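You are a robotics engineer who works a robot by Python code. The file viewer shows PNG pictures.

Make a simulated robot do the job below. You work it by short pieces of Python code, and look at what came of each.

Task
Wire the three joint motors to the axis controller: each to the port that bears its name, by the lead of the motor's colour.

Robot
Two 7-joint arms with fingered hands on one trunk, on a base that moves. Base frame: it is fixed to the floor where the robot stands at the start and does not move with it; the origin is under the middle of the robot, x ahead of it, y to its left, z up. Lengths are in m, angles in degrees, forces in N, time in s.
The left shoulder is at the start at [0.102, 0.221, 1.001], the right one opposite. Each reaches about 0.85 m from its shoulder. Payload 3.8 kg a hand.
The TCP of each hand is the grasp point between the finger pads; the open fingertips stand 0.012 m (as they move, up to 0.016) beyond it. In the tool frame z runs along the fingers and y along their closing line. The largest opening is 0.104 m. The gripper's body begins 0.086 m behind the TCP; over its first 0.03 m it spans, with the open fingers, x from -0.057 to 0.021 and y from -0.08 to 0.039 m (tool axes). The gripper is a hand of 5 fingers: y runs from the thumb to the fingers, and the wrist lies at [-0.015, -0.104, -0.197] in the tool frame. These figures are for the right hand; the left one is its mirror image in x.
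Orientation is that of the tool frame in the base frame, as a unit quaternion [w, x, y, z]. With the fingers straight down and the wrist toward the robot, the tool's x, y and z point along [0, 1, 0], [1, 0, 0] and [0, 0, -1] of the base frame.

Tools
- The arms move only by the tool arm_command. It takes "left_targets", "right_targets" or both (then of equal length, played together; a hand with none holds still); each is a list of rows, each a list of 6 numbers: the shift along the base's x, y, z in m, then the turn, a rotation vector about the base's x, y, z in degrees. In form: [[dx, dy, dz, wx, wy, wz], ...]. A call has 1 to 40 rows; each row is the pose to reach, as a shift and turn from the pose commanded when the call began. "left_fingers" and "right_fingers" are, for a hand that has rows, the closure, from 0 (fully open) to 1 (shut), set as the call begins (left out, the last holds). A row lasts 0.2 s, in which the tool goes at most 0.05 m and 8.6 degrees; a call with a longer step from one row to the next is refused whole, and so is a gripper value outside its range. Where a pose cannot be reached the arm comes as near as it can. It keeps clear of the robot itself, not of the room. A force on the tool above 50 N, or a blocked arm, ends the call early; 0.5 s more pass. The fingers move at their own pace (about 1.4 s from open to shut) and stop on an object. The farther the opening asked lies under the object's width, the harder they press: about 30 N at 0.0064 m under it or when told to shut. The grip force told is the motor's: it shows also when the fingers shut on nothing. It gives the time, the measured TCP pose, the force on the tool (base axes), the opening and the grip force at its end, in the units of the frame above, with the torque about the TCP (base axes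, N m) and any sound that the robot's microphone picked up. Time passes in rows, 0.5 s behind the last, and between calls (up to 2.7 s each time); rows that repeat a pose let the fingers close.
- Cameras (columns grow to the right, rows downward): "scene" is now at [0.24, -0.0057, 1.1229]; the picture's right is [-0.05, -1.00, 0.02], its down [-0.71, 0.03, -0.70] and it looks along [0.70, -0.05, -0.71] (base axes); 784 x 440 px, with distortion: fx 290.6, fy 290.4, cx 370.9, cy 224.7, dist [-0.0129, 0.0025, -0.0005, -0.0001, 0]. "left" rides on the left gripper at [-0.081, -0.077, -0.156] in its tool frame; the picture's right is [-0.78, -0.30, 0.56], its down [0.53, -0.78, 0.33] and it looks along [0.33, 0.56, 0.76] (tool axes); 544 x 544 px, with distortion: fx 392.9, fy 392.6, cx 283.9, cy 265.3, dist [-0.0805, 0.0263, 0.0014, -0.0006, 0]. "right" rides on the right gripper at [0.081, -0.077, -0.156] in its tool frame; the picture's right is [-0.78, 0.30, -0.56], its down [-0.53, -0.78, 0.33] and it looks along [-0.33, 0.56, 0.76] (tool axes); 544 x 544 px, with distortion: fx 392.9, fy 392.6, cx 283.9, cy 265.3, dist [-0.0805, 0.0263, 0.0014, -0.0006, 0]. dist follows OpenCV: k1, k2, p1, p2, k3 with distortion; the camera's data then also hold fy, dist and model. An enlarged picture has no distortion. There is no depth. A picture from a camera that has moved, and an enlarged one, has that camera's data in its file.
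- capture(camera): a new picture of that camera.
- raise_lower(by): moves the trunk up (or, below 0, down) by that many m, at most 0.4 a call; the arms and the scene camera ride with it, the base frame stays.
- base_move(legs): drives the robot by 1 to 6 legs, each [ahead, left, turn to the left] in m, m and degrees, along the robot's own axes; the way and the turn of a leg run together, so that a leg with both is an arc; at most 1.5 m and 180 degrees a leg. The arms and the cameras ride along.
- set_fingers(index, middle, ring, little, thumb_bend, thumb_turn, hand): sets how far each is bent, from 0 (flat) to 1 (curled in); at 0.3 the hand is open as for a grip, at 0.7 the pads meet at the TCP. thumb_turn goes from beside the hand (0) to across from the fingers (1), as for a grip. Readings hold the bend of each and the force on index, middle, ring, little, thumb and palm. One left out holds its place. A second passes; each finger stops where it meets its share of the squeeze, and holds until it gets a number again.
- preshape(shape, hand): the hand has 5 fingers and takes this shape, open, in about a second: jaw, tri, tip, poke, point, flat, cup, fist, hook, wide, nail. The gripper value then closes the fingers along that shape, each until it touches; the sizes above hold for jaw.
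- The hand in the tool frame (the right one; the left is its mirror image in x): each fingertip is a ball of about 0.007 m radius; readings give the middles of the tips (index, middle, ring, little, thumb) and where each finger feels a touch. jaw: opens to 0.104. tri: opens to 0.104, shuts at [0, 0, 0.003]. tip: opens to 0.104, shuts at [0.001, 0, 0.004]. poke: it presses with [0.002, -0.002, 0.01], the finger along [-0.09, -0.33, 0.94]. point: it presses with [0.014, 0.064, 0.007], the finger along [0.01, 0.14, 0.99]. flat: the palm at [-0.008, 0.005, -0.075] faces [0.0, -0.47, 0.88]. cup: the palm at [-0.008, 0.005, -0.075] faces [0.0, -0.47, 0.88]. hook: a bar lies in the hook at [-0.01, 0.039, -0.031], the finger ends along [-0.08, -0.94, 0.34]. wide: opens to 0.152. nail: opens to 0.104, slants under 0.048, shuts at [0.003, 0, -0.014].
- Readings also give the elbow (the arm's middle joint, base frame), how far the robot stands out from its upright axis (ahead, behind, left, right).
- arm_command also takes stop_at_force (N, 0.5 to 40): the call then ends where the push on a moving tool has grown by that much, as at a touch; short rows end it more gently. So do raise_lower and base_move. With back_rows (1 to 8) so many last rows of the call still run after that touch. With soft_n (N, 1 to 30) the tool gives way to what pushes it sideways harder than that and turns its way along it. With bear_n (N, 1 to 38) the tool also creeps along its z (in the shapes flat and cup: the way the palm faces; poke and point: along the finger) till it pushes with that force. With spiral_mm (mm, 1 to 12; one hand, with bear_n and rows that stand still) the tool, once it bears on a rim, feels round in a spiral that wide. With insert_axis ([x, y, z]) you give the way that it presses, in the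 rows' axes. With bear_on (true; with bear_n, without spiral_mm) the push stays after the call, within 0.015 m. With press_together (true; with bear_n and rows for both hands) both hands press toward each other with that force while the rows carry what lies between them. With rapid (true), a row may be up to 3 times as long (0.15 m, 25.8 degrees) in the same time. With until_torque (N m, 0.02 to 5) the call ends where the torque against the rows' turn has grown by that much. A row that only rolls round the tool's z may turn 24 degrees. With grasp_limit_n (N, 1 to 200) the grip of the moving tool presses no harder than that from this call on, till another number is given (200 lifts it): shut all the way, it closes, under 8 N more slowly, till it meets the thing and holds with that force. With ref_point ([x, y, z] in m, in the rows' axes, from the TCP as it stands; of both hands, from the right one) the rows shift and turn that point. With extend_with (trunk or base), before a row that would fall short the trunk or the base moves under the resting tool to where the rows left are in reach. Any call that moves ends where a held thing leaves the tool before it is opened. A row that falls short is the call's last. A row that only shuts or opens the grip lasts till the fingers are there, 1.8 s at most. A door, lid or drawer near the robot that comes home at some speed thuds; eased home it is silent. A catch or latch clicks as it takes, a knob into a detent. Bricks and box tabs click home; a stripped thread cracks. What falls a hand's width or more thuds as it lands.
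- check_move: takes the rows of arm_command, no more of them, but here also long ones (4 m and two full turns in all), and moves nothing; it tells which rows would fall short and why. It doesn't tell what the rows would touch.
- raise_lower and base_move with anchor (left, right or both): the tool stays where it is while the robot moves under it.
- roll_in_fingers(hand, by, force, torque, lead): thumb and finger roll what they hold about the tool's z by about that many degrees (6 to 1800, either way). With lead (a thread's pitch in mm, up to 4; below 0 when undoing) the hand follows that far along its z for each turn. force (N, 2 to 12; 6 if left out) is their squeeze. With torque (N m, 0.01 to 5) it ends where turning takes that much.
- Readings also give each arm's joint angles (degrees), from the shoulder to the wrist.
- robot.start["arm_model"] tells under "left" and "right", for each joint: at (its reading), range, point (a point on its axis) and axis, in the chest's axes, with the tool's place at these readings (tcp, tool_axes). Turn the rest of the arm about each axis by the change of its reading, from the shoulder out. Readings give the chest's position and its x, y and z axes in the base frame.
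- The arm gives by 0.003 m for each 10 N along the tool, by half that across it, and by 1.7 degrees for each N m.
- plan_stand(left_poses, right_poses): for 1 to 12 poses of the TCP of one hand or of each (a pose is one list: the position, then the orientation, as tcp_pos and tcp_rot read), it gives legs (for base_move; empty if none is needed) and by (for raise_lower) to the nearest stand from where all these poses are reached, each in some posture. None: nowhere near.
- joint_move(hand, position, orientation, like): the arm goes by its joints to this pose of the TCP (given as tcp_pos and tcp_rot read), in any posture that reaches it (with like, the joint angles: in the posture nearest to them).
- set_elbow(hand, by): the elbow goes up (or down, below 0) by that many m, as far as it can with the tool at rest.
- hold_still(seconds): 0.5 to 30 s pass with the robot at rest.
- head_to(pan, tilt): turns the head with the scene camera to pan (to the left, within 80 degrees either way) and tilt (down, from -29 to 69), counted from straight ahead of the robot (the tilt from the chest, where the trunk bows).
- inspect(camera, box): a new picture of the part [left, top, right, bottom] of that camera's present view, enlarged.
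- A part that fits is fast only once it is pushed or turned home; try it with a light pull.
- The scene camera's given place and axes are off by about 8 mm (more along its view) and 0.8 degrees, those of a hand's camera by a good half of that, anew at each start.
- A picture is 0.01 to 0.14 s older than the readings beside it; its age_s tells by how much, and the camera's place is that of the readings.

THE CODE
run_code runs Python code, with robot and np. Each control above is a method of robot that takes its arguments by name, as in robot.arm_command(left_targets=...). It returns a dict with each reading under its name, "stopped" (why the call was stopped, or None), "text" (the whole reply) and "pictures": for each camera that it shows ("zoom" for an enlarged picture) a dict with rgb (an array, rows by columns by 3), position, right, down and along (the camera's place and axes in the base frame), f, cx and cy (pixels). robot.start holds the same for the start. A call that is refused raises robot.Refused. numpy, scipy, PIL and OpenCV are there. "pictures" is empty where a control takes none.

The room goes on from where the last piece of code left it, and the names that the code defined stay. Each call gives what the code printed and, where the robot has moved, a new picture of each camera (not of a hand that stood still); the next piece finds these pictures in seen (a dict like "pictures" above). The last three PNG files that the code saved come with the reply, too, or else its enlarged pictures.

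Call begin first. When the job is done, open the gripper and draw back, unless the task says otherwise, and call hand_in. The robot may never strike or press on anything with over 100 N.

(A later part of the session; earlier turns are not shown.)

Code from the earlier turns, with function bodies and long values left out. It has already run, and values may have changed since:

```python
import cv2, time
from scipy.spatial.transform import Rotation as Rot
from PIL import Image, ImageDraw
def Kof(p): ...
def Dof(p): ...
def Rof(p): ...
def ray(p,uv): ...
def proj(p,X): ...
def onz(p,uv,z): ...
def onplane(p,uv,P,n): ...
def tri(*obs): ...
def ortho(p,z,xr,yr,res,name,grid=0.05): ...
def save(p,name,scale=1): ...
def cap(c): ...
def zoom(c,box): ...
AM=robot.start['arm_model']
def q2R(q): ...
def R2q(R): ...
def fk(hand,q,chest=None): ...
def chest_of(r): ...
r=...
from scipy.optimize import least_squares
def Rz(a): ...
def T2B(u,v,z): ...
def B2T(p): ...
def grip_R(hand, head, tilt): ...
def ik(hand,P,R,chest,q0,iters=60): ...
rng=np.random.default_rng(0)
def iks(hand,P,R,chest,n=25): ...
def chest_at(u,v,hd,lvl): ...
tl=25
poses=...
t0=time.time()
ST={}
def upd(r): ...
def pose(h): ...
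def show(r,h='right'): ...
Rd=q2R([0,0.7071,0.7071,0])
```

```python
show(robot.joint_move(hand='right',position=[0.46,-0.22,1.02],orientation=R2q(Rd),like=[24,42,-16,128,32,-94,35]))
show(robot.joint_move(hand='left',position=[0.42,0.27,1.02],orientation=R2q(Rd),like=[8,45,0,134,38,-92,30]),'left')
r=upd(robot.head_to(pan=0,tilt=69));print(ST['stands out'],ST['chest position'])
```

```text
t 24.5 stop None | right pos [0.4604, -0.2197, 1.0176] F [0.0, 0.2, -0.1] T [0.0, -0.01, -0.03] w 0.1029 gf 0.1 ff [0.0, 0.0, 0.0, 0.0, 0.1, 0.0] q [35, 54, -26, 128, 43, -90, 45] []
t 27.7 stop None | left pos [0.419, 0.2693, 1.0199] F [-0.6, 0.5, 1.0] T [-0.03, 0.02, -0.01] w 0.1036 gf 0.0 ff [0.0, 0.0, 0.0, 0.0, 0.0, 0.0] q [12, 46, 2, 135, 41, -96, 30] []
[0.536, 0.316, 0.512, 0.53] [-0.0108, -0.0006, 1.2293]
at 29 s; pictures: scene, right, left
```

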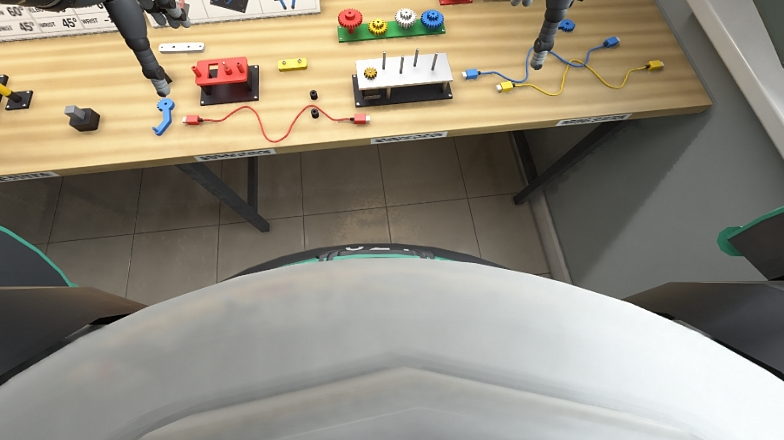

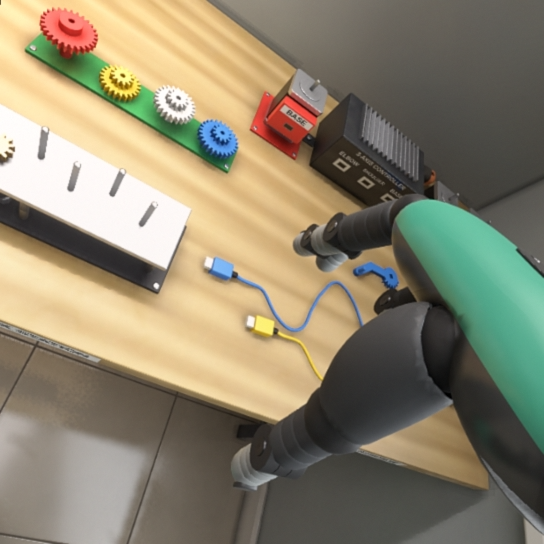

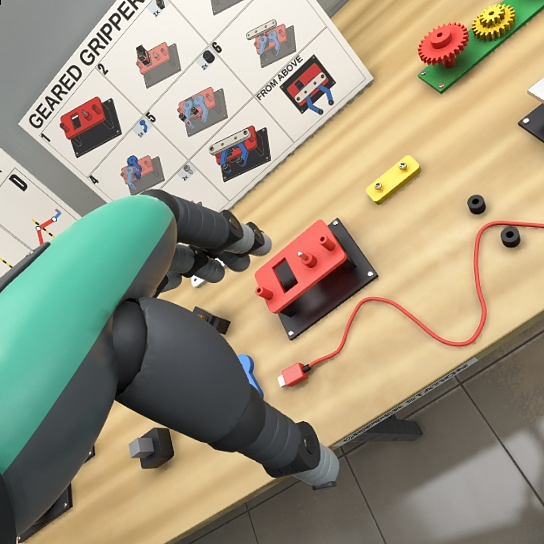

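```python
pInit=dict(seen)
tgt=T2B(0.16,-0.2,0)
r=show(robot.base_move(legs=[[0.0,-0.18,0],[0,0,6.8],[0.155,-0.02,0]]))
print(ST['robot x, y, heading'],B2T(ST['robot x, y, heading'][:2]+[0]),ST['stands out'])
r=upd(robot.head_to(pan=-20,tilt=45))
```

```text
t 33.1 stop None | right pos [0.6418, -0.3437, 1.0198] F [-0.1, 0.3, -0.9] T [-0.01, 0.01, -0.02] w 0.1029 gf 0.0 ff [0.1, 0.1, 0.1, 0.0, 0.1, 0.0] q [35, 54, -26, 128, 43, -90, 45] []
[0.1531, -0.1784, 6.8] [ 0.1309 -0.1953  0.    ] [0.535, 0.358, 0.512, 0.53]
at 34 s; pictures: scene, right, left
```

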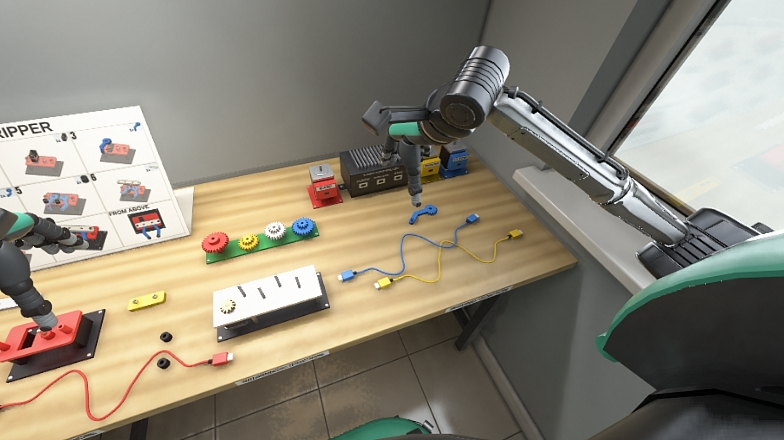

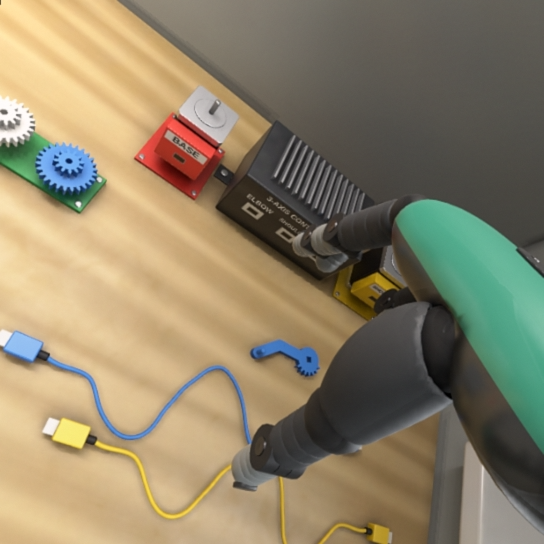

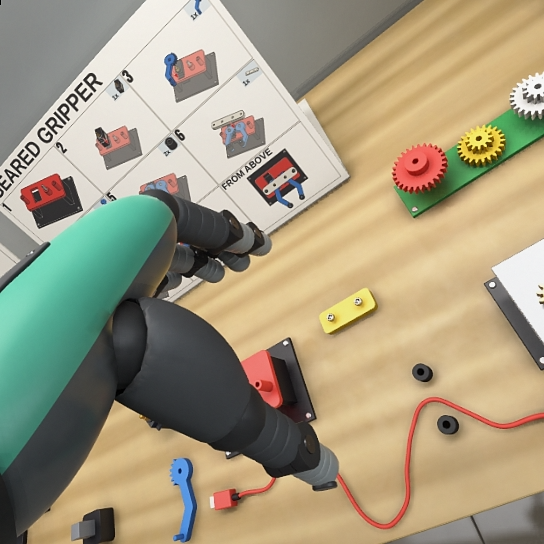

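```python
r=show(robot.base_move(legs=[[0.05,-0.02,0]]))
print(ST['robot x, y, heading'],B2T(ST['robot x, y, heading'][:2]+[0]),ST['stands out'])
r=show(robot.raise_lower(by=-0.05));print(ST['chest position'],ST['chest axes'])
for k,(P,R) in poses.items():
    o=[a for a in iks('right',P,R,chest_of(ST),20) if a[1][5]<0]
    print(k,len(o),[(round(a[0]),np.round(a[1]).astype(int).tolist(),np.round(B2T(a[2][3]),2).tolist()) for a in o[:2]])
```

```text
t 36.1 stop None | right pos [0.6924, -0.357, 1.0202] F [0.6, 0.2, 0.2] T [-0.03, -0.02, -0.01] w 0.1029 gf 0.0 ff [0.0, 0.1, 0.0, 0.0, 0.0, 0.0] q [35, 54, -26, 128, 43, -90, 45] []
[0.2115, -0.1925, 6.8] [ 0.1872 -0.2162  0.    ] [0.535, 0.386, 0.513, 0.53]
t 37.3 stop None | right pos [0.6925, -0.3576, 0.9699] F [0.4, 0.4, 0.0] T [-0.05, -0.01, 0.01] w 0.1029 gf 0.0 ff [0.1, 0.0, 0.0, 0.0, 0.0, 0.1] q [32, 51, -20, 131, 40, -94, 42] []
[0.2122, -0.1937, 1.1775] [[0.9867, 0.1171, -0.113], [-0.1179, 0.993, 0.0], [0.1122, 0.0133, 0.9936]]
pBL 14 [(16, [16, 56, -45, 128, 22, -50, 69], [0.28, -0.67, 1.0]), (16, [19, 57, -49, 128, 21, -49, 72], [0.28, -0.67, 1.01])]
pYL 12 [(11, [29, 81, -65, 133, 23, -28, 79], [0.27, -0.72, 1.11]), (11, [-21, 11, 6, 133, 38, -70, 2], [0.12, -0.5, 0.91])]
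pBR 6 [(9, [45, -14, 40, 71, -77, -101, 132], [0.42, -0.39, 0.96]), (8, [83, 48, -105, 71, 73, -104, -164], [0.43, -0.64, 1.11])]
pYR 7 [(8, [56, -15, 68, 77, -94, -90, 129], [0.45, -0.39, 0.99]), (8, [86, -15, 111, 77, -132, -66, 139], [0.51, -0.39, 1.11])]
mR 5 [(15, [46, -8, -31, 62, -30, -98, 123], [0.43, -0.39, 0.97]), (14, [52, 0, -45, 62, -14, -101, 131], [0.45, -0.42, 0.98])]
cS 3 [(24, [74, 34, -87, 77, 32, -90, 148], [0.47, -0.58, 1.08]), (18, [50, 26, -49, 77, 3, -97, 129], [0.43, -0.54, 0.99])]
mB 6 [(43, [75, 55, -89, 66, 38, -64, 129], [0.41, -0.66, 1.1]), (42, [39, 31, -9, 66, -5, -73, 97], [0.39, -0.59, 0.98])]
at 37 s; pictures: scene, right, left
```

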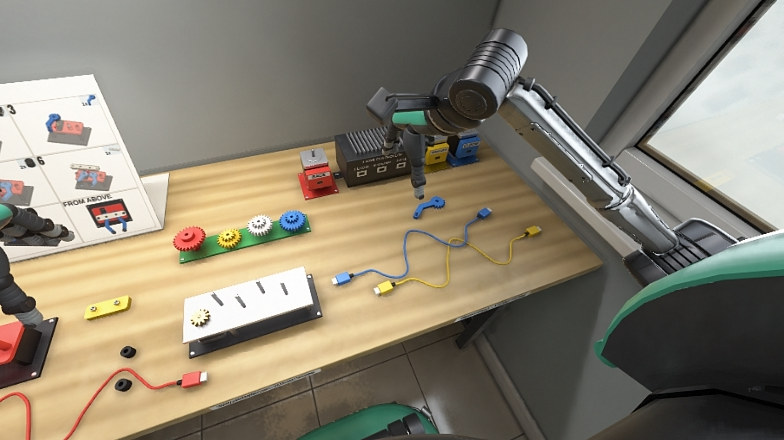

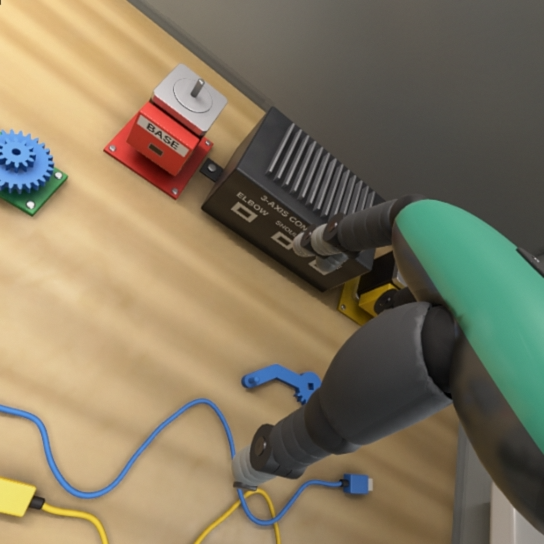

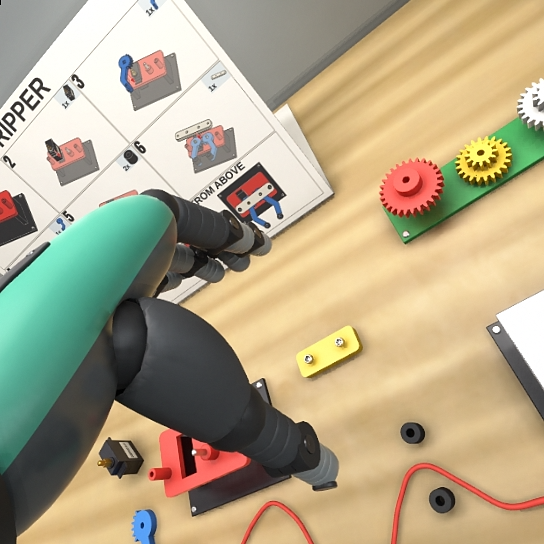

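```python
def rows_to(h,way,step=0.03,astep=6,start=None):
    P0,R0=pose(h) if start is None else start
    rows=[];Pa,Ra=P0,R0
    for Pb,Rb in way:
        Pb=Pa if Pb is None else np.array(Pb,float);Rb=Ra if Rb is None else Rb
        rv=Rot.from_matrix(Rb@Ra.T).as_rotvec()
        n=max(1,int(np.ceil(max(np.linalg.norm(Pb-Pa)/step,np.degrees(np.linalg.norm(rv))/astep))))
        for i in range(1,n+1):
            P=Pa+(Pb-Pa)*i/n;R=Rot.from_rotvec(rv*i/n).as_matrix()@Ra
            rows.append([float(x) for x in np.r_[P-P0,np.degrees(Rot.from_matrix(R@R0.T).as_rotvec())]])
        Pa,Ra=Pb,Rb
    return rows,(Pa,Ra)
def err(h,P,R):
    p,Rm=pose(h);return np.array(P)-p,np.degrees(Rot.from_matrix(R@Rm.T).as_rotvec())
def go(h,way,step=0.03,astep=6,hold=1,fingers=None,quiet=False,**kw):
    rows,(P,R)=rows_to(h,way,step,astep);rows+= [rows[-1]]*hold
    assert len(rows)<=40,len(rows)
    a={h+'_targets':rows};a.update(kw)
    if fingers is not None:a[h+'_fingers']=fingers
    r=upd(robot.arm_command(**a))
    e=err(h,P,R)
    if not quiet or r['stopped'] or np.linalg.norm(e[0])>0.004:
        show(r,h);print('   T-pos',B2T(pose(h)[0]),'err',e[0],e[1].round(2))
    return r
def chk(h,way,step=0.05,astep=8):
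    rows,_=rows_to(h,way,step,astep);print(robot.check_move(**{h+'_targets':rows})['text'])
def snap(c):
    p=cap(c);p['tcp']=pose(c) if c!='scene' else None;return p
views=[]
V=[((0.66,-0.40,0.93),60,10),((0.70,-0.40,0.91),6.8,25),((0.70,-0.52,0.91),6.8,35),((0.70,-0.64,0.91),6.8,25)]
for (u,v,z),hd,t in V:
    go('right',[(T2B(u,v,z),grip_R('right',hd,t))],hold=2)
    views.append(snap('right'))
def mont(ps,name,cols=3):
    ims=[p['rgb'] if isinstance(p,dict) else np.array(p) for p in ps];H=max(i.shape[0] for i in ims);W=max(i.shape[1] for i in ims)
    cols=min(cols,len(ims));rows=(len(ims)+cols-1)//cols;M=np.zeros((rows*H,cols*W,3),np.uint8)
    for k,i in enumerate(ims):M[k//cols*H:k//cols*H+i.shape[0],k%cols*W:k%cols*W+i.shape[1]]=i[...,:3]
    Image.fromarray(M).save(name)
mont(views,'m.png',2)
```

```text
t 39.3 stop None | right pos [0.7035, -0.3174, 0.9283] F [0.2, 0.4, 0.0] T [0.01, -0.02, 0.0] w 0.1029 gf 0.1 ff [0.0, 0.1, 0.0, 0.0, 0.0, 0.0] q [32, 36, -31, 127, 13, -108, 77] ["right joints allow a turn about the tool's z of: [10.0, -260.0]"]
   T-pos [ 0.661  -0.3985  0.9283] err [-0.0008 -0.0016  0.0017] [ 0.2   0.06 -0.22]
t 41.9 stop None | right pos [0.7427, -0.3149, 0.9124] F [0.0, 0.0, -0.1] T [-0.01, -0.02, 0.0] w 0.1029 gf 0.0 ff [0.1, 0.0, 0.0, 0.0, 0.1, 0.0] q [27, 0, -24, 109, -40, -116, 100] ["right joints allow a turn about the tool's z of: [10.0, -330.0]"]
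   T-pos [ 0.7002 -0.4006  0.9124] err [-0.0003  0.0006 -0.0024] [-0.45 -0.04  0.36]
t 43.4 stop None | right pos [0.758, -0.4336, 0.9097] F [-0.2, -0.2, -0.1] T [-0.03, -0.03, -0.03] w 0.1029 gf 0.1 ff [0.1, 0.0, 0.0, 0.0, 0.1, 0.0] q [15, 13, -10, 120, -29, -100, 101] ["right joints allow a turn about the tool's z of: [60.0, -360.0]"]
   T-pos [ 0.7013 -0.5203  0.9097] err [-0.0014  0.0001  0.0003] [-0.02  0.23 -0.06]
t 44.7 stop None | right pos [0.7693, -0.553, 0.9072] F [0.2, -0.2, 0.6] T [0.01, 0.04, 0.01] w 0.1029 gf 0.2 ff [0.1, 0.0, 0.0, 0.0, 0.1, 0.0] q [19, 21, 6, 112, -16, -100, 86] ["right joints allow a turn about the tool's z of: [160.0, -100.0]"]
   T-pos [ 0.6984 -0.6402  0.9072] err [0.0016 0.0004 0.0028] [-0.05  0.   -0.38]
at 45 s; pictures: scene, right, m.png
```

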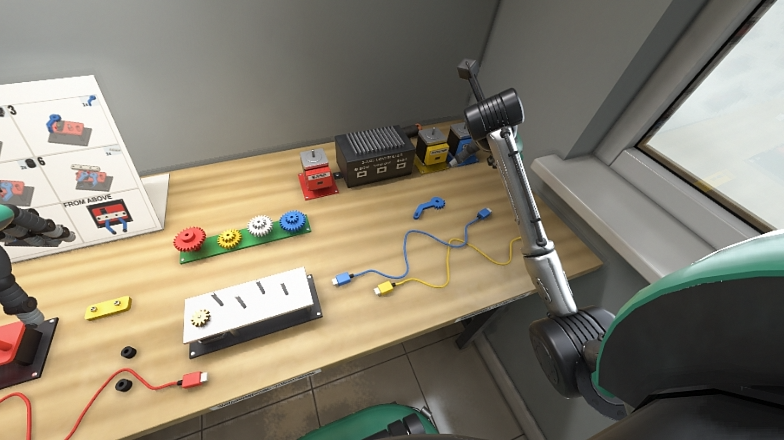

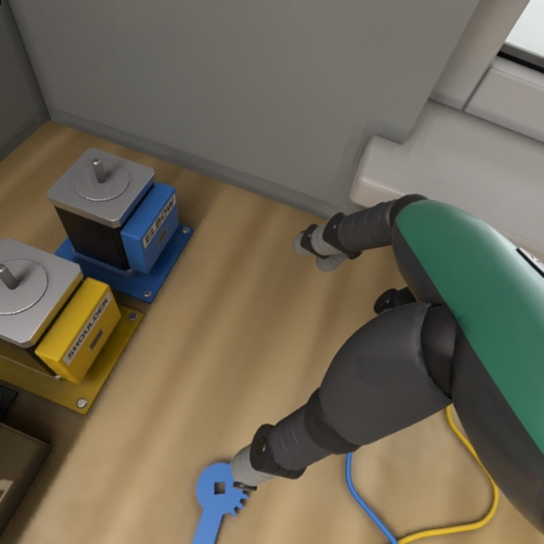

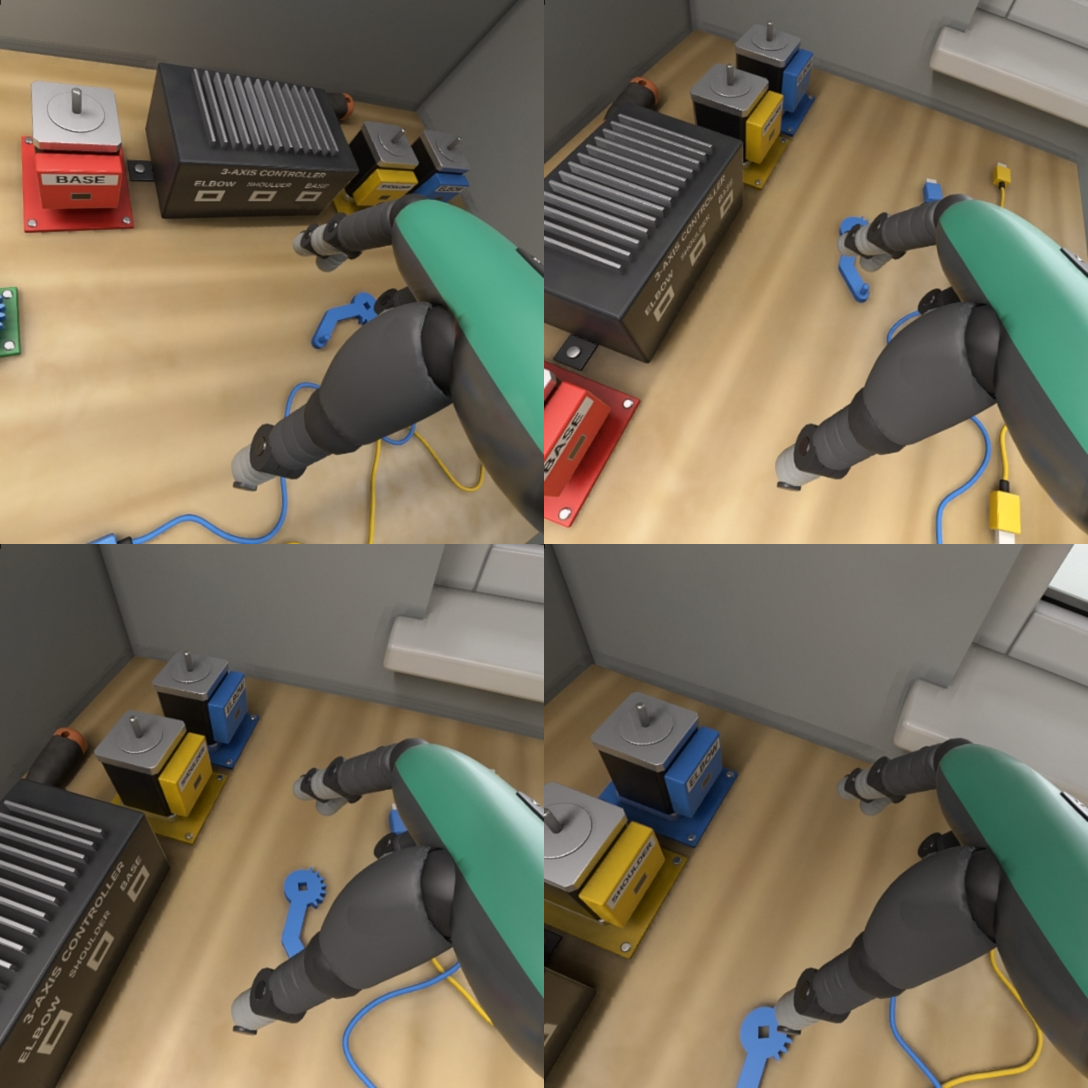

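```python
v0,v1,v2,v3=views
ports0={}
ports0['mR']=tri((v0,(81,196)),(v1,(576-544,455)))
ports0['cE']=tri((v0,(209,196)),(v1,(664-544,302)),(v2,(56,1033-544)))
ports0['cS']=tri((v0,(262,196)),(v1,(698-544,249)),(v2,(100,950-544)))
ports0['cB']=tri((v0,(309,196)),(v1,(727-544,207)),(v2,(138,882-544)))
ports0['mY']=tri((v2,(198,780-544)),(v3,(641-544,884-544)))
ports0['mB']=tri((v2,(237,714-544)),(v3,(705-544,780-544)))
for k,(X,e) in ports0.items(): print(k,B2T(X),e)
print(ST['right_elbow'],B2T(ST['right_elbow']))
def zoomat(c,X,half=45,ref=None):
    p=ref or cap(c);uv=proj(p,X);H,W=p['rgb'].shape[:2]
    cx=np.clip(uv[0],half,W-half);cy=np.clip(uv[1],half,H-half)
    z=zoom(c,[cx-half,cy-half,cx+half,cy+half]);z['tcp']=pose(c) if c!='scene' else None;z['cam']=c;return z
z=zoomat('right',ports0['mY'][0]);print({a:b for a,b in z.items() if a!='rgb'},z['rgb'].shape)
print({a:b for a,b in v3.items() if a!='rgb'})
```

```text
mR [ 0.8046 -0.3201  0.8373] [0.0023, 0.0023]
cE [ 0.8126 -0.4238  0.8213] [0.0008, 0.0011, 0.0018]
cS [ 0.8134 -0.4759  0.8197] [0.0009, 0.0006, 0.0008]
cB [ 0.8135 -0.5281  0.8179] [0.0022, 0.0028, 0.0008]
mY [ 0.8109 -0.6308  0.82  ] [0.0002, 0.0002]
mB [ 0.8143 -0.7294  0.8128] [0.0008, 0.0008]
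[0.3767, -0.501, 0.9111] [ 0.3147 -0.5421  0.9111]
{'position': array([ 0.7667, -0.4762,  1.0829]), 'right': array([-0.8959, -0.4088,  0.1739]), 'down': array([-0.4352,  0.7294, -0.5279]), 'along': array([ 0.089 , -0.5487, -0.8313]), 'f': 2231.6, 'cx': 1357.9, 'cy': -163.2, 'age_s': 0.052, 'tcp': (array([ 0.7693, -0.553 ,  0.9072]), array([[ 0.8992,  0.125 ,  0.4194],
       [ 0.1129, -0.9922,  0.0537],
       [ 0.4228, -0.0009, -0.9062]])), 'cam': 'right'} (544, 544, 3)
{'position': array([ 0.7667, -0.4762,  1.0829]), 'right': array([-0.8959, -0.4088,  0.1739]), 'down': array([-0.4352,  0.7294, -0.5279]), 'along': array([ 0.089 , -0.5487, -0.8313]), 'f': 392.9, 'cx': 283.9, 'cy': 265.3, 'fy': 392.6, 'dist': array([-0.0805,  0.0263,  0.0014, -0.0006,  0.    ]), 'model': 'radial', 'age_s': 0.052, 'tcp': (array([ 0.7693, -0.553 ,  0.9072]), array([[ 0.8992,  0.125 ,  0.4194],
       [ 0.1129, -0.9922,  0.0537],
       [ 0.4228, -0.0009, -0.9062]]))}
at 45 s; pictures: 052_zoom.png
```

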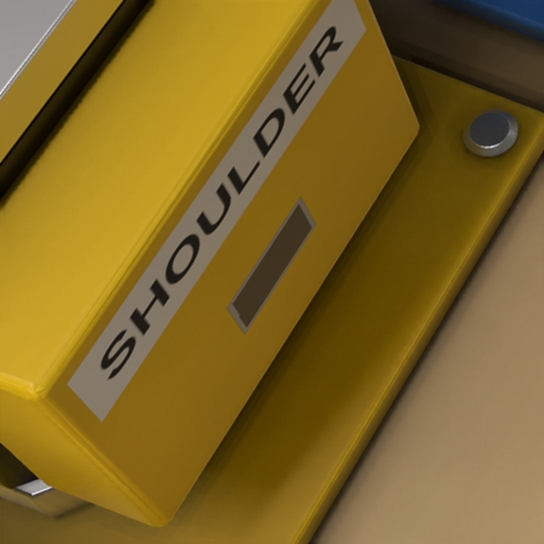

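```python
CMD={}
def go(h,way,step=0.03,astep=6,hold=1,fingers=None,quiet=False,**kw):
    st=CMD.get(h)
    if st is not None and (np.linalg.norm(err(h,*st)[0])>0.008 or np.linalg.norm(err(h,*st)[1])>3): st=None
    rows,(P,R)=rows_to(h,way,step,astep,st);rows+= [rows[-1]]*hold
    assert len(rows)<=40,len(rows)
    a={h+'_targets':rows};a.update(kw)
    if fingers is not None:a[h+'_fingers']=fingers
    r=upd(robot.arm_command(**a))
    e=err(h,P,R)
    CMD[h]=None if (r['stopped'] or 'bear_n' in kw or 'soft_n' in kw) else (P,R)
    if not quiet or r['stopped'] or np.linalg.norm(e[0])>0.004:
        show(r,h);print('   T-pos',B2T(pose(h)[0]),'err(T)',B2T(e[0]),e[1].round(2),'elbow',B2T(ST[h+'_elbow']).round(2))
    return r
handmask=np.zeros((544,544),np.uint8)
cv2.fillPoly(handmask,[np.array([(285,235),(335,205),(420,185),(544,230),(544,544),(490,544),(440,430),(300,490),(225,500),(222,450),(300,395),(360,320),(365,290),(310,280)])],1)
PX={k:v[0].copy() for k,v in ports0.items()};PX['mR']=T2B(0.815,-0.322,0.82)
obsz=[];fulls=[]
def survey(keys=None):
    p=snap('right');fulls.append(p);n=[]
    for k,X in PX.items():
        if keys and k not in keys: continue
        uv=proj(p,X);d=X-p['position']
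        if d@p['along']<0.6*np.linalg.norm(d):continue
        if not(15<uv[0]<529 and 15<uv[1]<529) or handmask[int(uv[1]),int(uv[0])]:continue
        if B2T(d)[0]/np.linalg.norm(d)<0.25:continue
        z=zoomat('right',X,45,p);z['key']=k;z['vi']=len(fulls)-1;obsz.append(z);n.append(k)
    print(n)
survey()
V=[((0.70,-0.66,0.88),35,40),((0.66,-0.62,0.90),62,25),((0.64,-0.54,0.90),80,20),((0.68,-0.50,0.88),45,35),((0.68,-0.42,0.90),60,10),((0.69,-0.33,0.90),40,30),((0.71,-0.30,0.90),15,35),((0.72,-0.44,0.88),6.8,35)]
for (u,v,z),hd,t in V:
    go('right',[(T2B(u,v,z),grip_R('right',hd,t))],hold=3)
    survey()
mont(fulls,'m.png',3)
```

```text
['mY', 'mB']
t 46.6 stop None | right pos [0.7738, -0.572, 0.8826] F [-0.5, -0.1, -0.1] T [-0.03, 0.04, -0.01] w 0.1029 gf 0.0 ff [0.1, 0.0, 0.1, 0.0, 0.0, 0.0] q [0, 25, 22, 114, 17, -64, 67] ["right joints allow a turn about the tool's z of: [70.0, -50.0]"]
   T-pos [ 0.7006 -0.6596  0.8826] err(T) [-0.0006 -0.0004 -0.0026] [ 0.12 -0.28  0.23] elbow [ 0.23 -0.57  0.91]
['cB', 'mY', 'mB']
t 48.5 stop None | right pos [0.7289, -0.5376, 0.9011] F [-0.2, -0.6, -0.2] T [0.01, 0.01, 0.0] w 0.1029 gf 0.1 ff [0.1, 0.0, 0.0, 0.0, 0.2, 0.1] q [-5, 40, 23, 119, 40, -72, 46] ["right joints allow a turn about the tool's z of: [120.0, -200.0]"]
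   T-pos [ 0.6601 -0.6201  0.9011] err(T) [-0.0001  0.0001 -0.0011] [ 0.32 -0.04  0.18] elbow [ 0.21 -0.64  0.95]
['cS', 'cB', 'mY', 'mB']
t 50.0 stop None | right pos [0.7002, -0.4626, 0.9011] F [-0.4, 0.1, -0.1] T [0.0, 0.0, 0.0] w 0.1029 gf 0.1 ff [0.0, 0.1, 0.1, 0.0, 0.1, 0.0] q [-6, 43, 17, 126, 45, -73, 38] ["right joints allow a turn about the tool's z of: [120.0, -210.0]"]
   T-pos [ 0.6405 -0.5423  0.9011] err(T) [-0.0005  0.0023 -0.0011] [-0.07  0.48  0.38] elbow [ 0.21 -0.64  0.96]
['cE', 'cS', 'cB']
t 52.1 stop None | right pos [0.7338, -0.4147, 0.883] F [-0.1, 0.6, 0.4] T [-0.02, 0.0, 0.01] w 0.1029 gf 0.1 ff [0.0, 0.1, 0.0, 0.0, 0.0, 0.0] q [-1, 22, 3, 128, 3, -74, 74] ["right joints allow a turn about the tool's z of: [60.0, -80.0]"]
   T-pos [ 0.6795 -0.4987  0.883 ] err(T) [ 0.0005 -0.0013 -0.003 ] [0.41 0.   0.4 ] elbow [ 0.22 -0.55  0.9 ]
['cE', 'cS', 'cB', 'mY', 'mB']
t 53.8 stop None | right pos [0.7242, -0.3354, 0.903] F [0.5, 0.4, 0.1] T [0.02, 0.0, -0.01] w 0.1029 gf 0.0 ff [0.0, 0.0, 0.0, 0.0, 0.1, 0.0] q [23, 23, -19, 123, 1, -103, 62] ["right joints allow a turn about the tool's z of: [20.0, -250.0]"]
   T-pos [ 0.6794 -0.4188  0.903 ] err(T) [ 0.0006 -0.0012 -0.003 ] [0.27 0.08 0.3 ] elbow [ 0.33 -0.54  0.92]
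['mR', 'cE', 'cS', 'cB']
t 55.5 stop None | right pos [0.7244, -0.2458, 0.9013] F [0.3, 0.6, -0.1] T [0.0, 0.02, 0.0] w 0.1029 gf 0.1 ff [0.0, 0.0, 0.1, 0.0, 0.0, 0.1] q [20, 12, -31, 122, -21, -99, 92] ["right joints allow a turn about the tool's z of: [30.0, -110.0]"]
   T-pos [ 0.6902 -0.3298  0.9013] err(T) [-0.0002 -0.0002 -0.0013] [0.15 0.11 0.48] elbow [ 0.32 -0.48  0.9 ]
['mR', 'cE', 'cS', 'cB', 'mY', 'mB']
t 57.2 stop None | right pos [0.7402, -0.2148, 0.9037] F [-0.7, -0.2, -0.1] T [0.01, -0.01, 0.01] w 0.1029 gf 0.0 ff [0.0, 0.0, 0.0, 0.1, 0.0, 0.0] q [27, -1, -38, 105, -39, -109, 114] ["right joints allow a turn about the tool's z of: [20.0, -360.0]"]
   T-pos [ 0.7096 -0.3009  0.9037] err(T) [ 0.0004  0.0009 -0.0037] [ 0.14 -0.12  0.46] elbow [ 0.36 -0.41  0.91]
['mR', 'cE', 'cS', 'cB', 'mY']
t 58.9 stop None | right pos [0.7681, -0.3532, 0.8813] F [0.2, 0.6, -0.1] T [0.02, 0.0, 0.03] w 0.1029 gf 0.1 ff [0.1, 0.1, 0.0, 0.0, 0.0, 0.0] q [22, 11, -24, 110, -32, -104, 113] ["right joints allow a turn about the tool's z of: [50.0, -140.0]"]
   T-pos [ 0.7209 -0.4417  0.8813] err(T) [-0.0009  0.0017 -0.0013] [-0.1  -0.28 -0.09] elbow [ 0.33 -0.48  0.9 ]
['cE', 'cS', 'cB', 'mY', 'mB']
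at 59 s; pictures: scene, right, m.png
```

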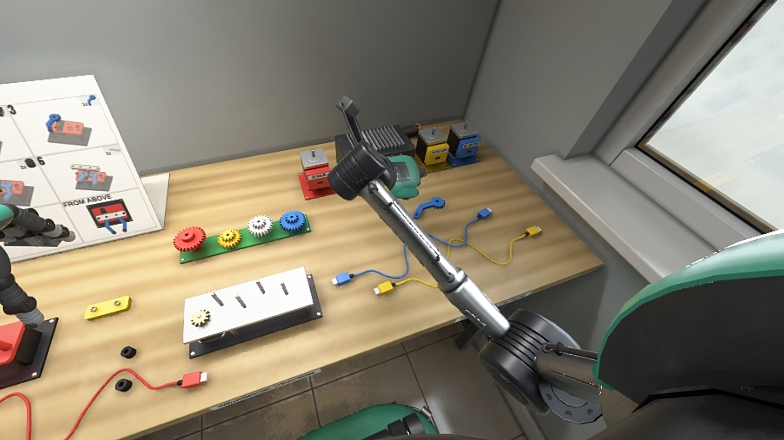

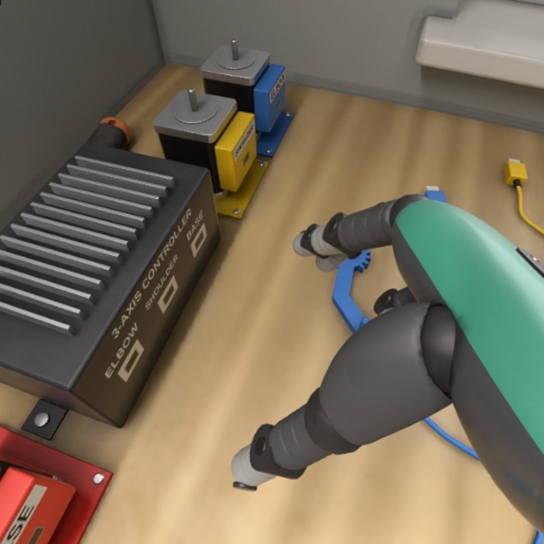

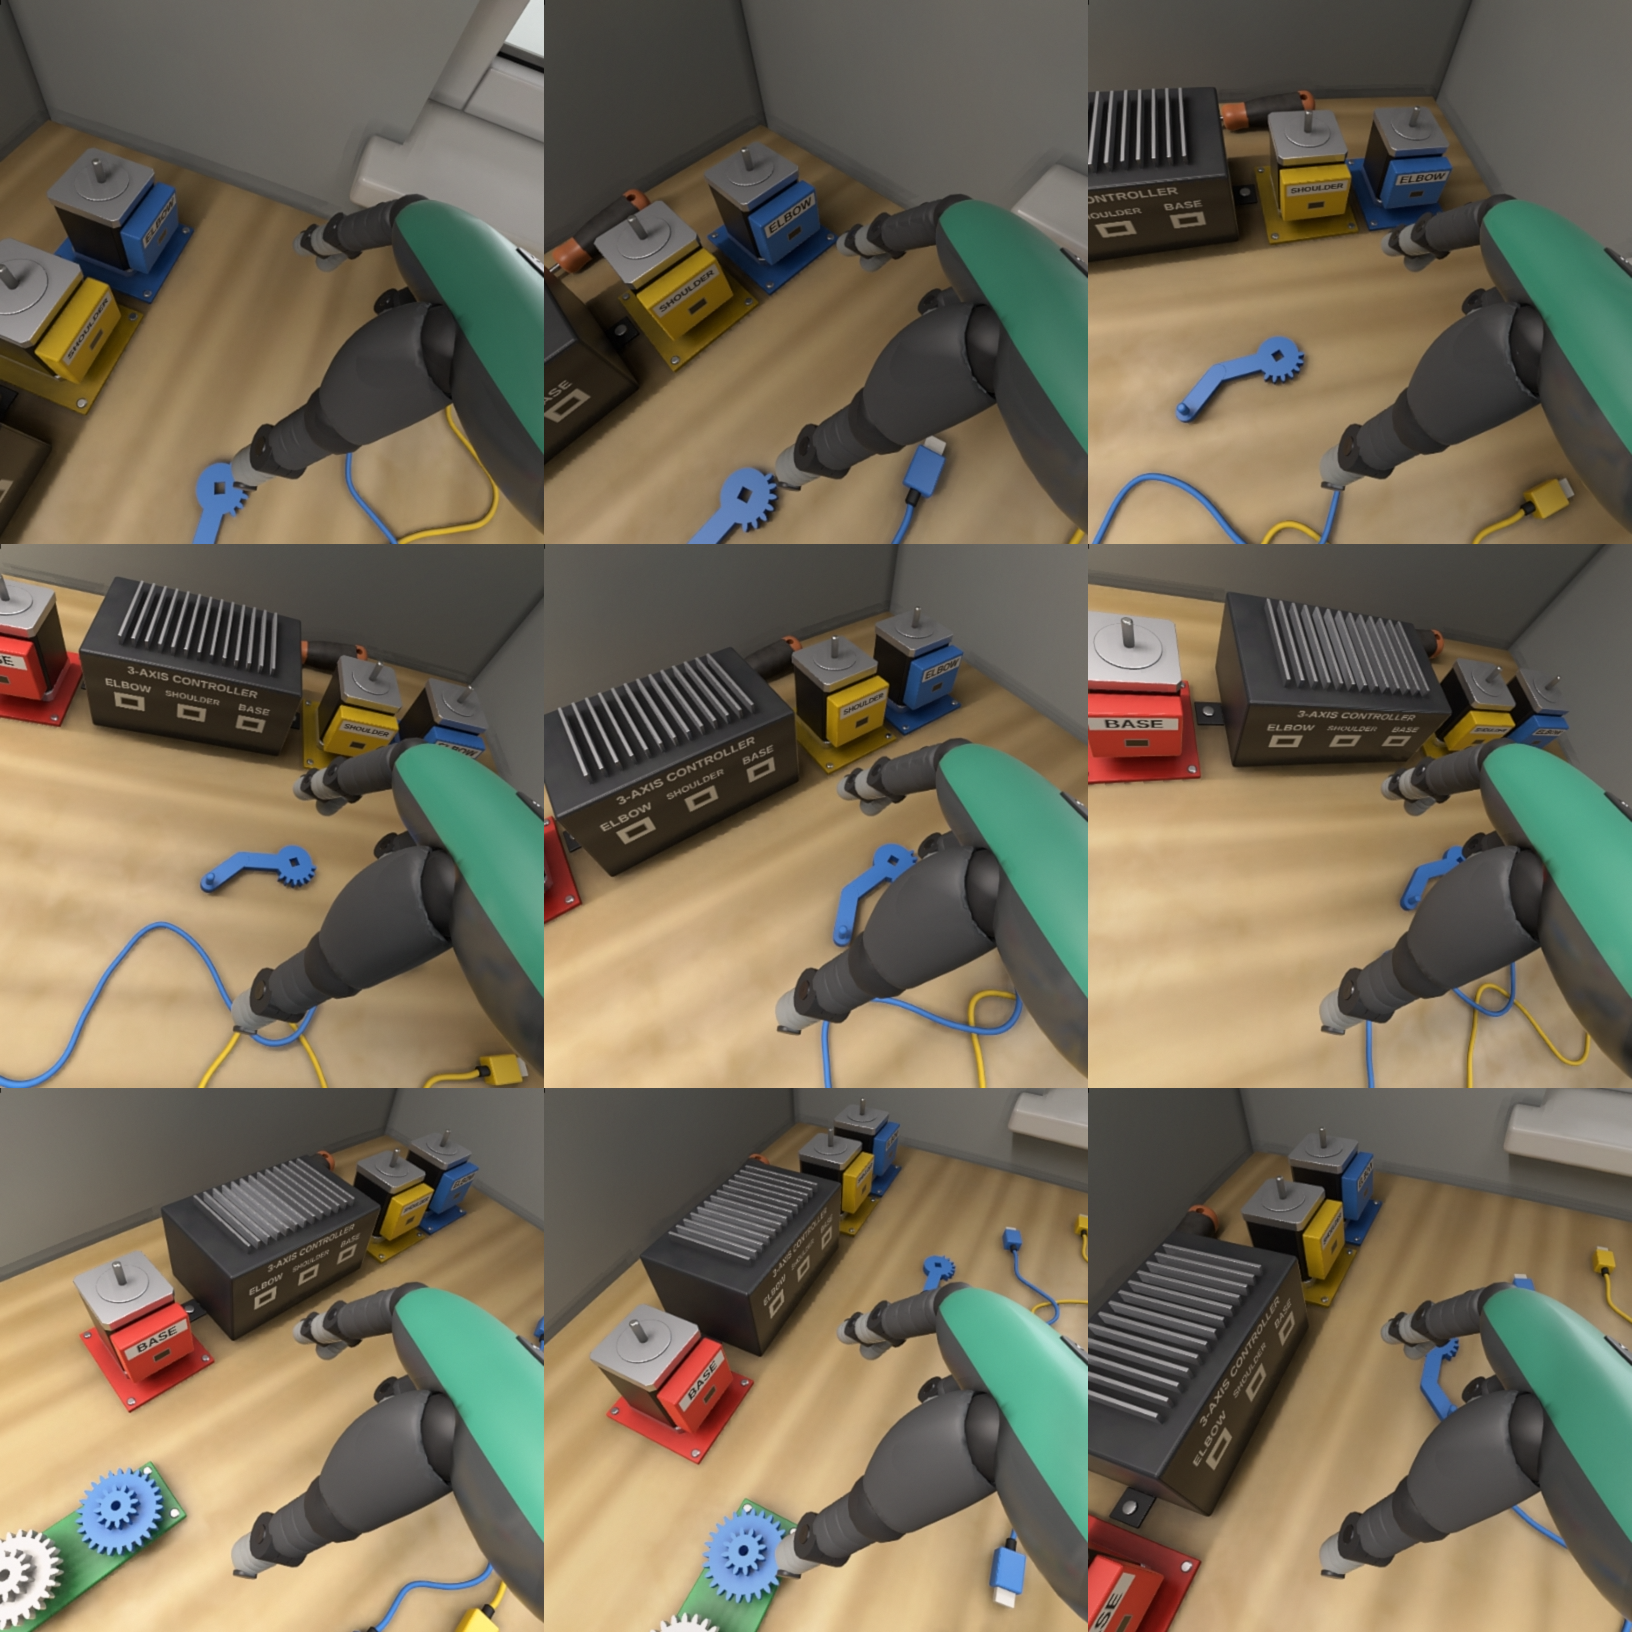

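```python
def rect(p,C,ex,ey,w,h,res):
    a=(np.arange(int(w/res))+0.5)*res-w/2;b=(np.arange(int(h/res))+0.5)*res-h/2
    A,B=np.meshgrid(a,b);P=C+A[...,None]*ex+B[...,None]*ey
    Xc=(P.reshape(-1,3)-np.array(p['position']))@Rof(p)
    k=Dof(p);x=Xc[:,0]/Xc[:,2];y=Xc[:,1]/Xc[:,2];r2=x*x+y*y
    f=1+k[0]*r2+k[1]*r2*r2
    xd=x*f+2*k[2]*x*y+k[3]*(r2+2*x*x);yd=y*f+k[2]*(r2+2*y*y)+2*k[3]*x*y
    K=Kof(p);u=xd*K[0,0]+K[0,2];v=yd*K[1,1]+K[1,2]
    return cv2.remap(np.ascontiguousarray(p['rgb']),u.reshape(A.shape).astype('f4'),v.reshape(A.shape).astype('f4'),cv2.INTER_CUBIC)
eU,eV,eZ=T2B(1,0,0),T2B(0,1,0),np.array([0,0,1.])
res=0.0002
def findport(z,C):
    im=rect(z,C,-eV,-eZ,0.05,0.04,res);f=im.astype('f4')
    g=f.max(2)
    g=np.log(g+10)
    T=np.ones((int(0.013/res),int(0.019/res)),'f4');m=int(0.0025/res);T[m:-m,m:-m]=0
    c=cv2.matchTemplate(g,T,cv2.TM_CCOEFF_NORMED);_,mx,_,loc=cv2.minMaxLoc(c)
    cx,cy=loc[0]+T.shape[1]/2,loc[1]+T.shape[0]/2
    X=C-eV*(cx*res-0.025)-eZ*(cy*res-0.02)
    im=im.copy();cv2.drawMarker(im,(int(cx),int(cy)),(0,255,0),cv2.MARKER_CROSS,12,1)
    cv2.putText(im,'%s %d %.2f'%(z['key'],z.get('vi',0),mx),(3,12),0,0.45,(255,255,255))
    return X,mx,im
ims=[]
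for z in obsz:
    X,mx,im=findport(z,PX[z['key']]);z['uv']=proj(z,X);z['sc']=mx;ims.append(im)
mont(ims,'m.png',7)
```

```text
at 59 s; pictures: m.png
```

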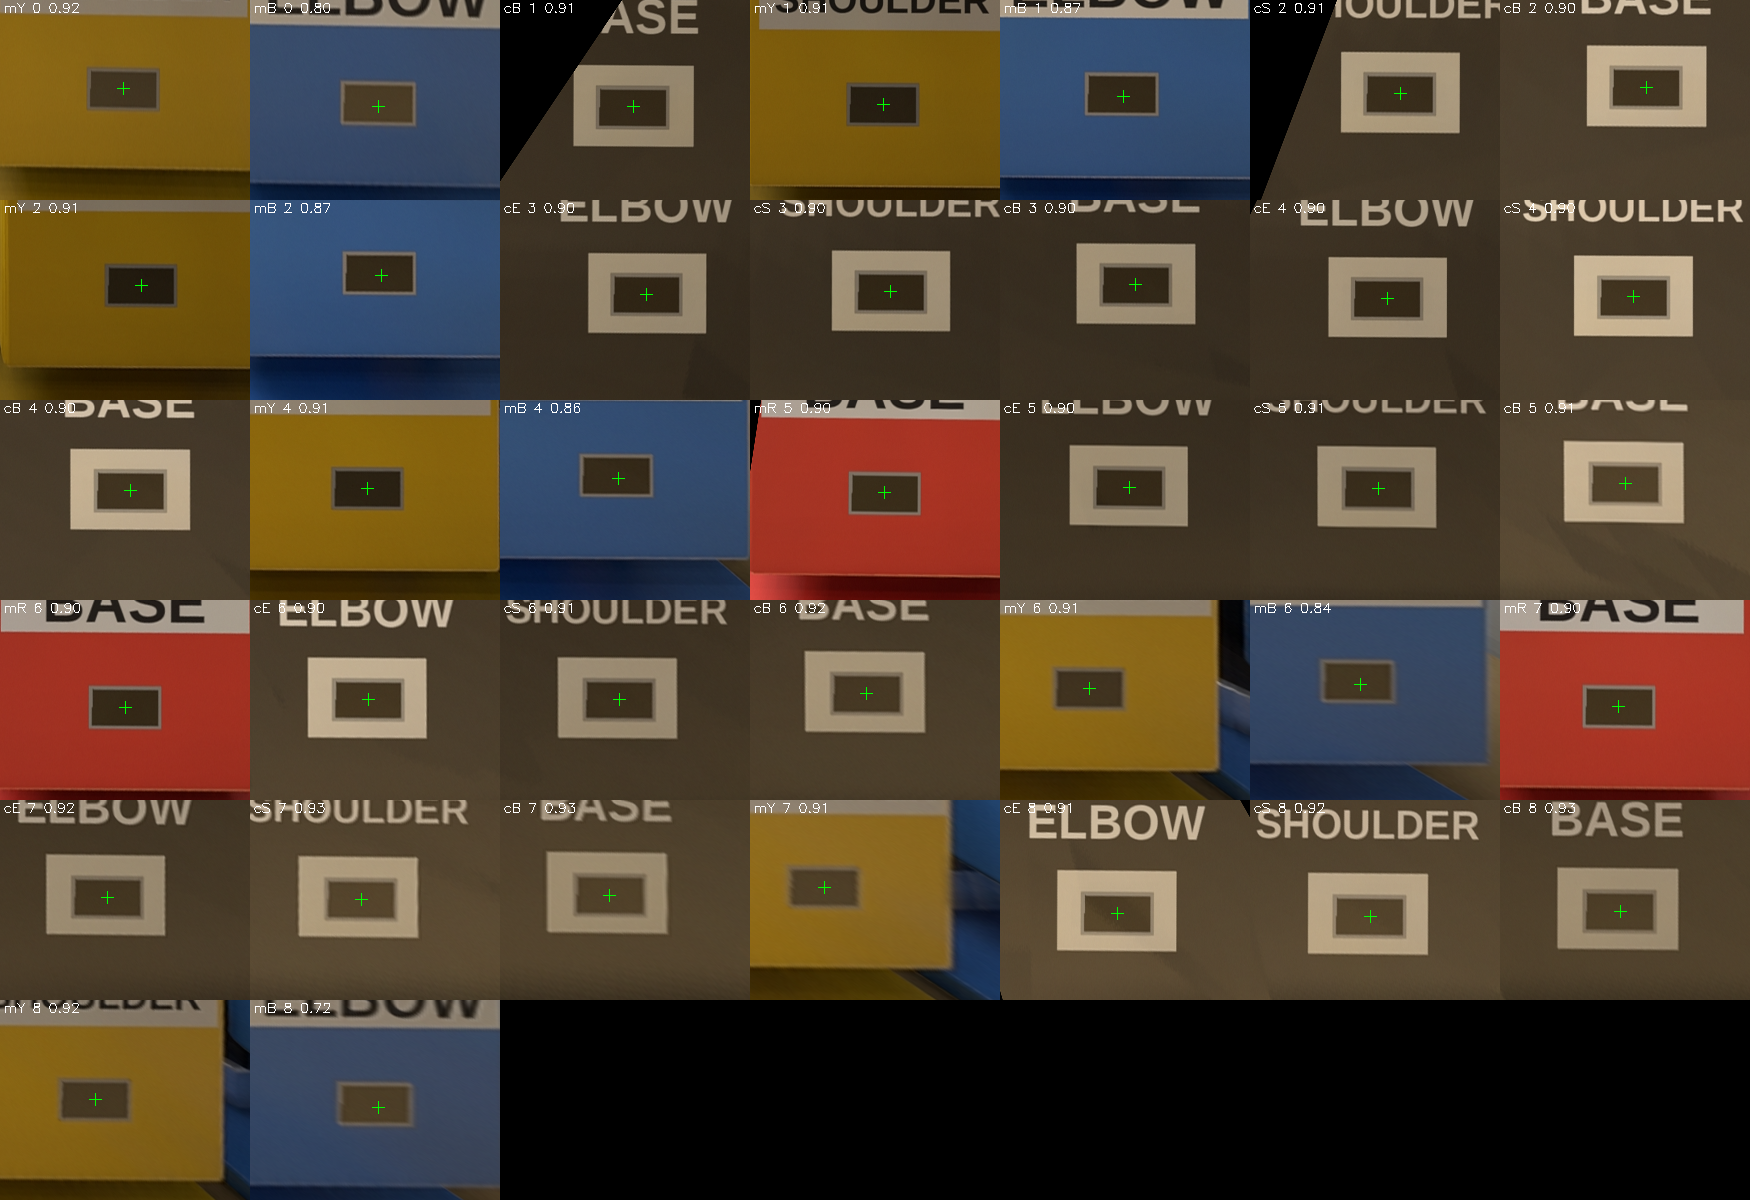

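```python
def findport(z,C,key=None):
    key=key or z['key']
    im=rect(z,C,-eV,-eZ,0.05,0.04,res);f=im.astype('f4')+5
    s_=f.sum(2)
    g={'mB':(f[...,2]-f[...,0])/s_,'mY':(f[...,0]-f[...,2])/s_,'mR':(f[...,0]-f[...,1])/s_}.get(key)
    if g is None: g=np.log(f.max(2));w,h=0.013,0.007
    else: w,h=0.0144,0.0084
    m=10;T=np.ones((int(round(h/res))+2*m,int(round(w/res))+2*m),'f4');T[m:-m,m:-m]=0
    c=cv2.matchTemplate(g.astype('f4'),T,cv2.TM_CCOEFF_NORMED);_,mx,_,loc=cv2.minMaxLoc(c)
    cx,cy=loc[0]+T.shape[1]/2,loc[1]+T.shape[0]/2
    X=C-eV*(cx*res-0.025)-eZ*(cy*res-0.02)
    im=im.copy();cv2.drawMarker(im,(int(cx),int(cy)),(0,255,0),cv2.MARKER_CROSS,12,1)
    cv2.putText(im,'%s %d %.2f'%(key,z.get('vi',0),mx),(3,12),0,0.45,(255,255,255))
    return X,mx,im
for z in obsz:
    X,mx,im=findport(z,PX[z['key']]);z['uv']=proj(z,X);z['sc']=mx
print([round(z['sc'],2) for z in obsz])
def corr(p,x):
    q=dict(p);R=Rof(p);q['position']=np.array(p['position'])+R@x[:3]
    R2=R@Rot.from_rotvec(x[3:6]).as_matrix();q['right'],q['down'],q['along']=R2.T;return q
keys=list(PX)
def resid(x,det=False):
    out=[]
    for z in obsz:
        q=corr(z,x[:6]);X=x[6+3*keys.index(z['key']):][:3]
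        d=(X-q['position'])@q['along']
        out+=list((proj(q,X)-z['uv'])/z['f']*d/0.0003)
    if det:return np.array(out).reshape(-1,2)*0.3
    return np.r_[out,x[:3]/0.004,x[3:6]/0.008]
x0=np.r_[np.zeros(6),np.concatenate([PX[k] for k in keys])]
sol=least_squares(resid,x0,x_scale=0.001);x=sol.x
cov=np.linalg.inv(sol.jac.T@sol.jac);sd=np.sqrt(np.diag(cov))
print('cam',x[:3],np.degrees(x[3:6]),'sd',sd[:3],np.degrees(sd[3:6]))
for i,k in enumerate(keys):print(k,B2T(x[6+3*i:][:3]),sd[6+3*i:][:3])
rr=resid(x,True);print('rms mm',rr.std())
for z,e in zip(obsz,rr):print(z['vi'],z['key'],e.round(2),end='; ')
```

```text
[0.94, 0.93, 0.94, 0.93, 0.95, 0.96, 0.96, 0.93, 0.95, 0.97, 0.97, 0.97, 0.97, 0.96, 0.96, 0.93, 0.95, 0.96, 0.96, 0.96, 0.96, 0.96, 0.97, 0.96, 0.95, 0.93, 0.93, 0.96, 0.95, 0.94, 0.94, 0.91, 0.95, 0.94, 0.93, 0.93, 0.93]
cam [-0.004  -0.0018 -0.0035] [ 0.0555 -0.0435  0.204 ] sd [0.0005 0.0006 0.0005] [0.0952 0.0753 0.0557]
mR [ 0.8191 -0.3189  0.8213] [0.0007 0.0003 0.0012]
cE [ 0.8184 -0.4219  0.8205] [0.0003 0.0002 0.0006]
cS [ 0.8187 -0.4743  0.8196] [0.0002 0.0002 0.0005]
cB [ 0.8183 -0.5265  0.8194] [0.0002 0.0002 0.0005]
mY [ 0.8182 -0.6306  0.8186] [0.0003 0.0002 0.0005]
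mB [ 0.818  -0.7272  0.8175] [0.0004 0.0003 0.0006]
rms mm 0.47956566468480777
0 mY [0.36 0.34]; 0 mB [0.02 0.29]; 1 cB [ 0.08 -0.56]; 1 mY [ 0.19 -0.96]; 1 mB [ 0.29 -0.88]; 2 cS [-0.46  0.49]; 2 cB [-0.74  0.55]; 2 mY [-0.63  0.39]; 2 mB [-0.56  0.56]; 3 cE [ 0.22 -0.48]; 3 cS [ 0.53 -0.41]; 3 cB [ 0.43 -0.3 ]; 4 cE [-0.02  0.85]; 4 cS [0.28 0.79]; 4 cB [0.04 0.96]; 4 mY [-0.13  0.94]; 4 mB [-0.09  1.08]; 5 mR [ 0.05 -0.17]; 5 cE [ 0.08 -0.28]; 5 cS [ 0.17 -0.45]; 5 cB [ 0.19 -0.45]; 6 mR [ 0.01 -0.47]; 6 cE [ 0.06 -0.21]; 6 cS [ 0.02 -0.25]; 6 cB [ 0.18 -0.22]; 6 mY [ 0.2  -0.44]; 6 mB [ 0.16 -0.25]; 7 mR [0.28 0.58]; 7 cE [0.32 0.67]; 7 cS [0.09 0.76]; 7 cB [0.14 0.68]; 7 mY [-0.04  0.35]; 8 cE [-0.26 -0.53]; 8 cS [-0.36 -0.68]; 8 cB [-0.25 -0.61]; 8 mY [-0.42 -0.82]; 8 mB [-0.46 -0.87];
at 59 s; pictures: none, as the robot has not moved
```

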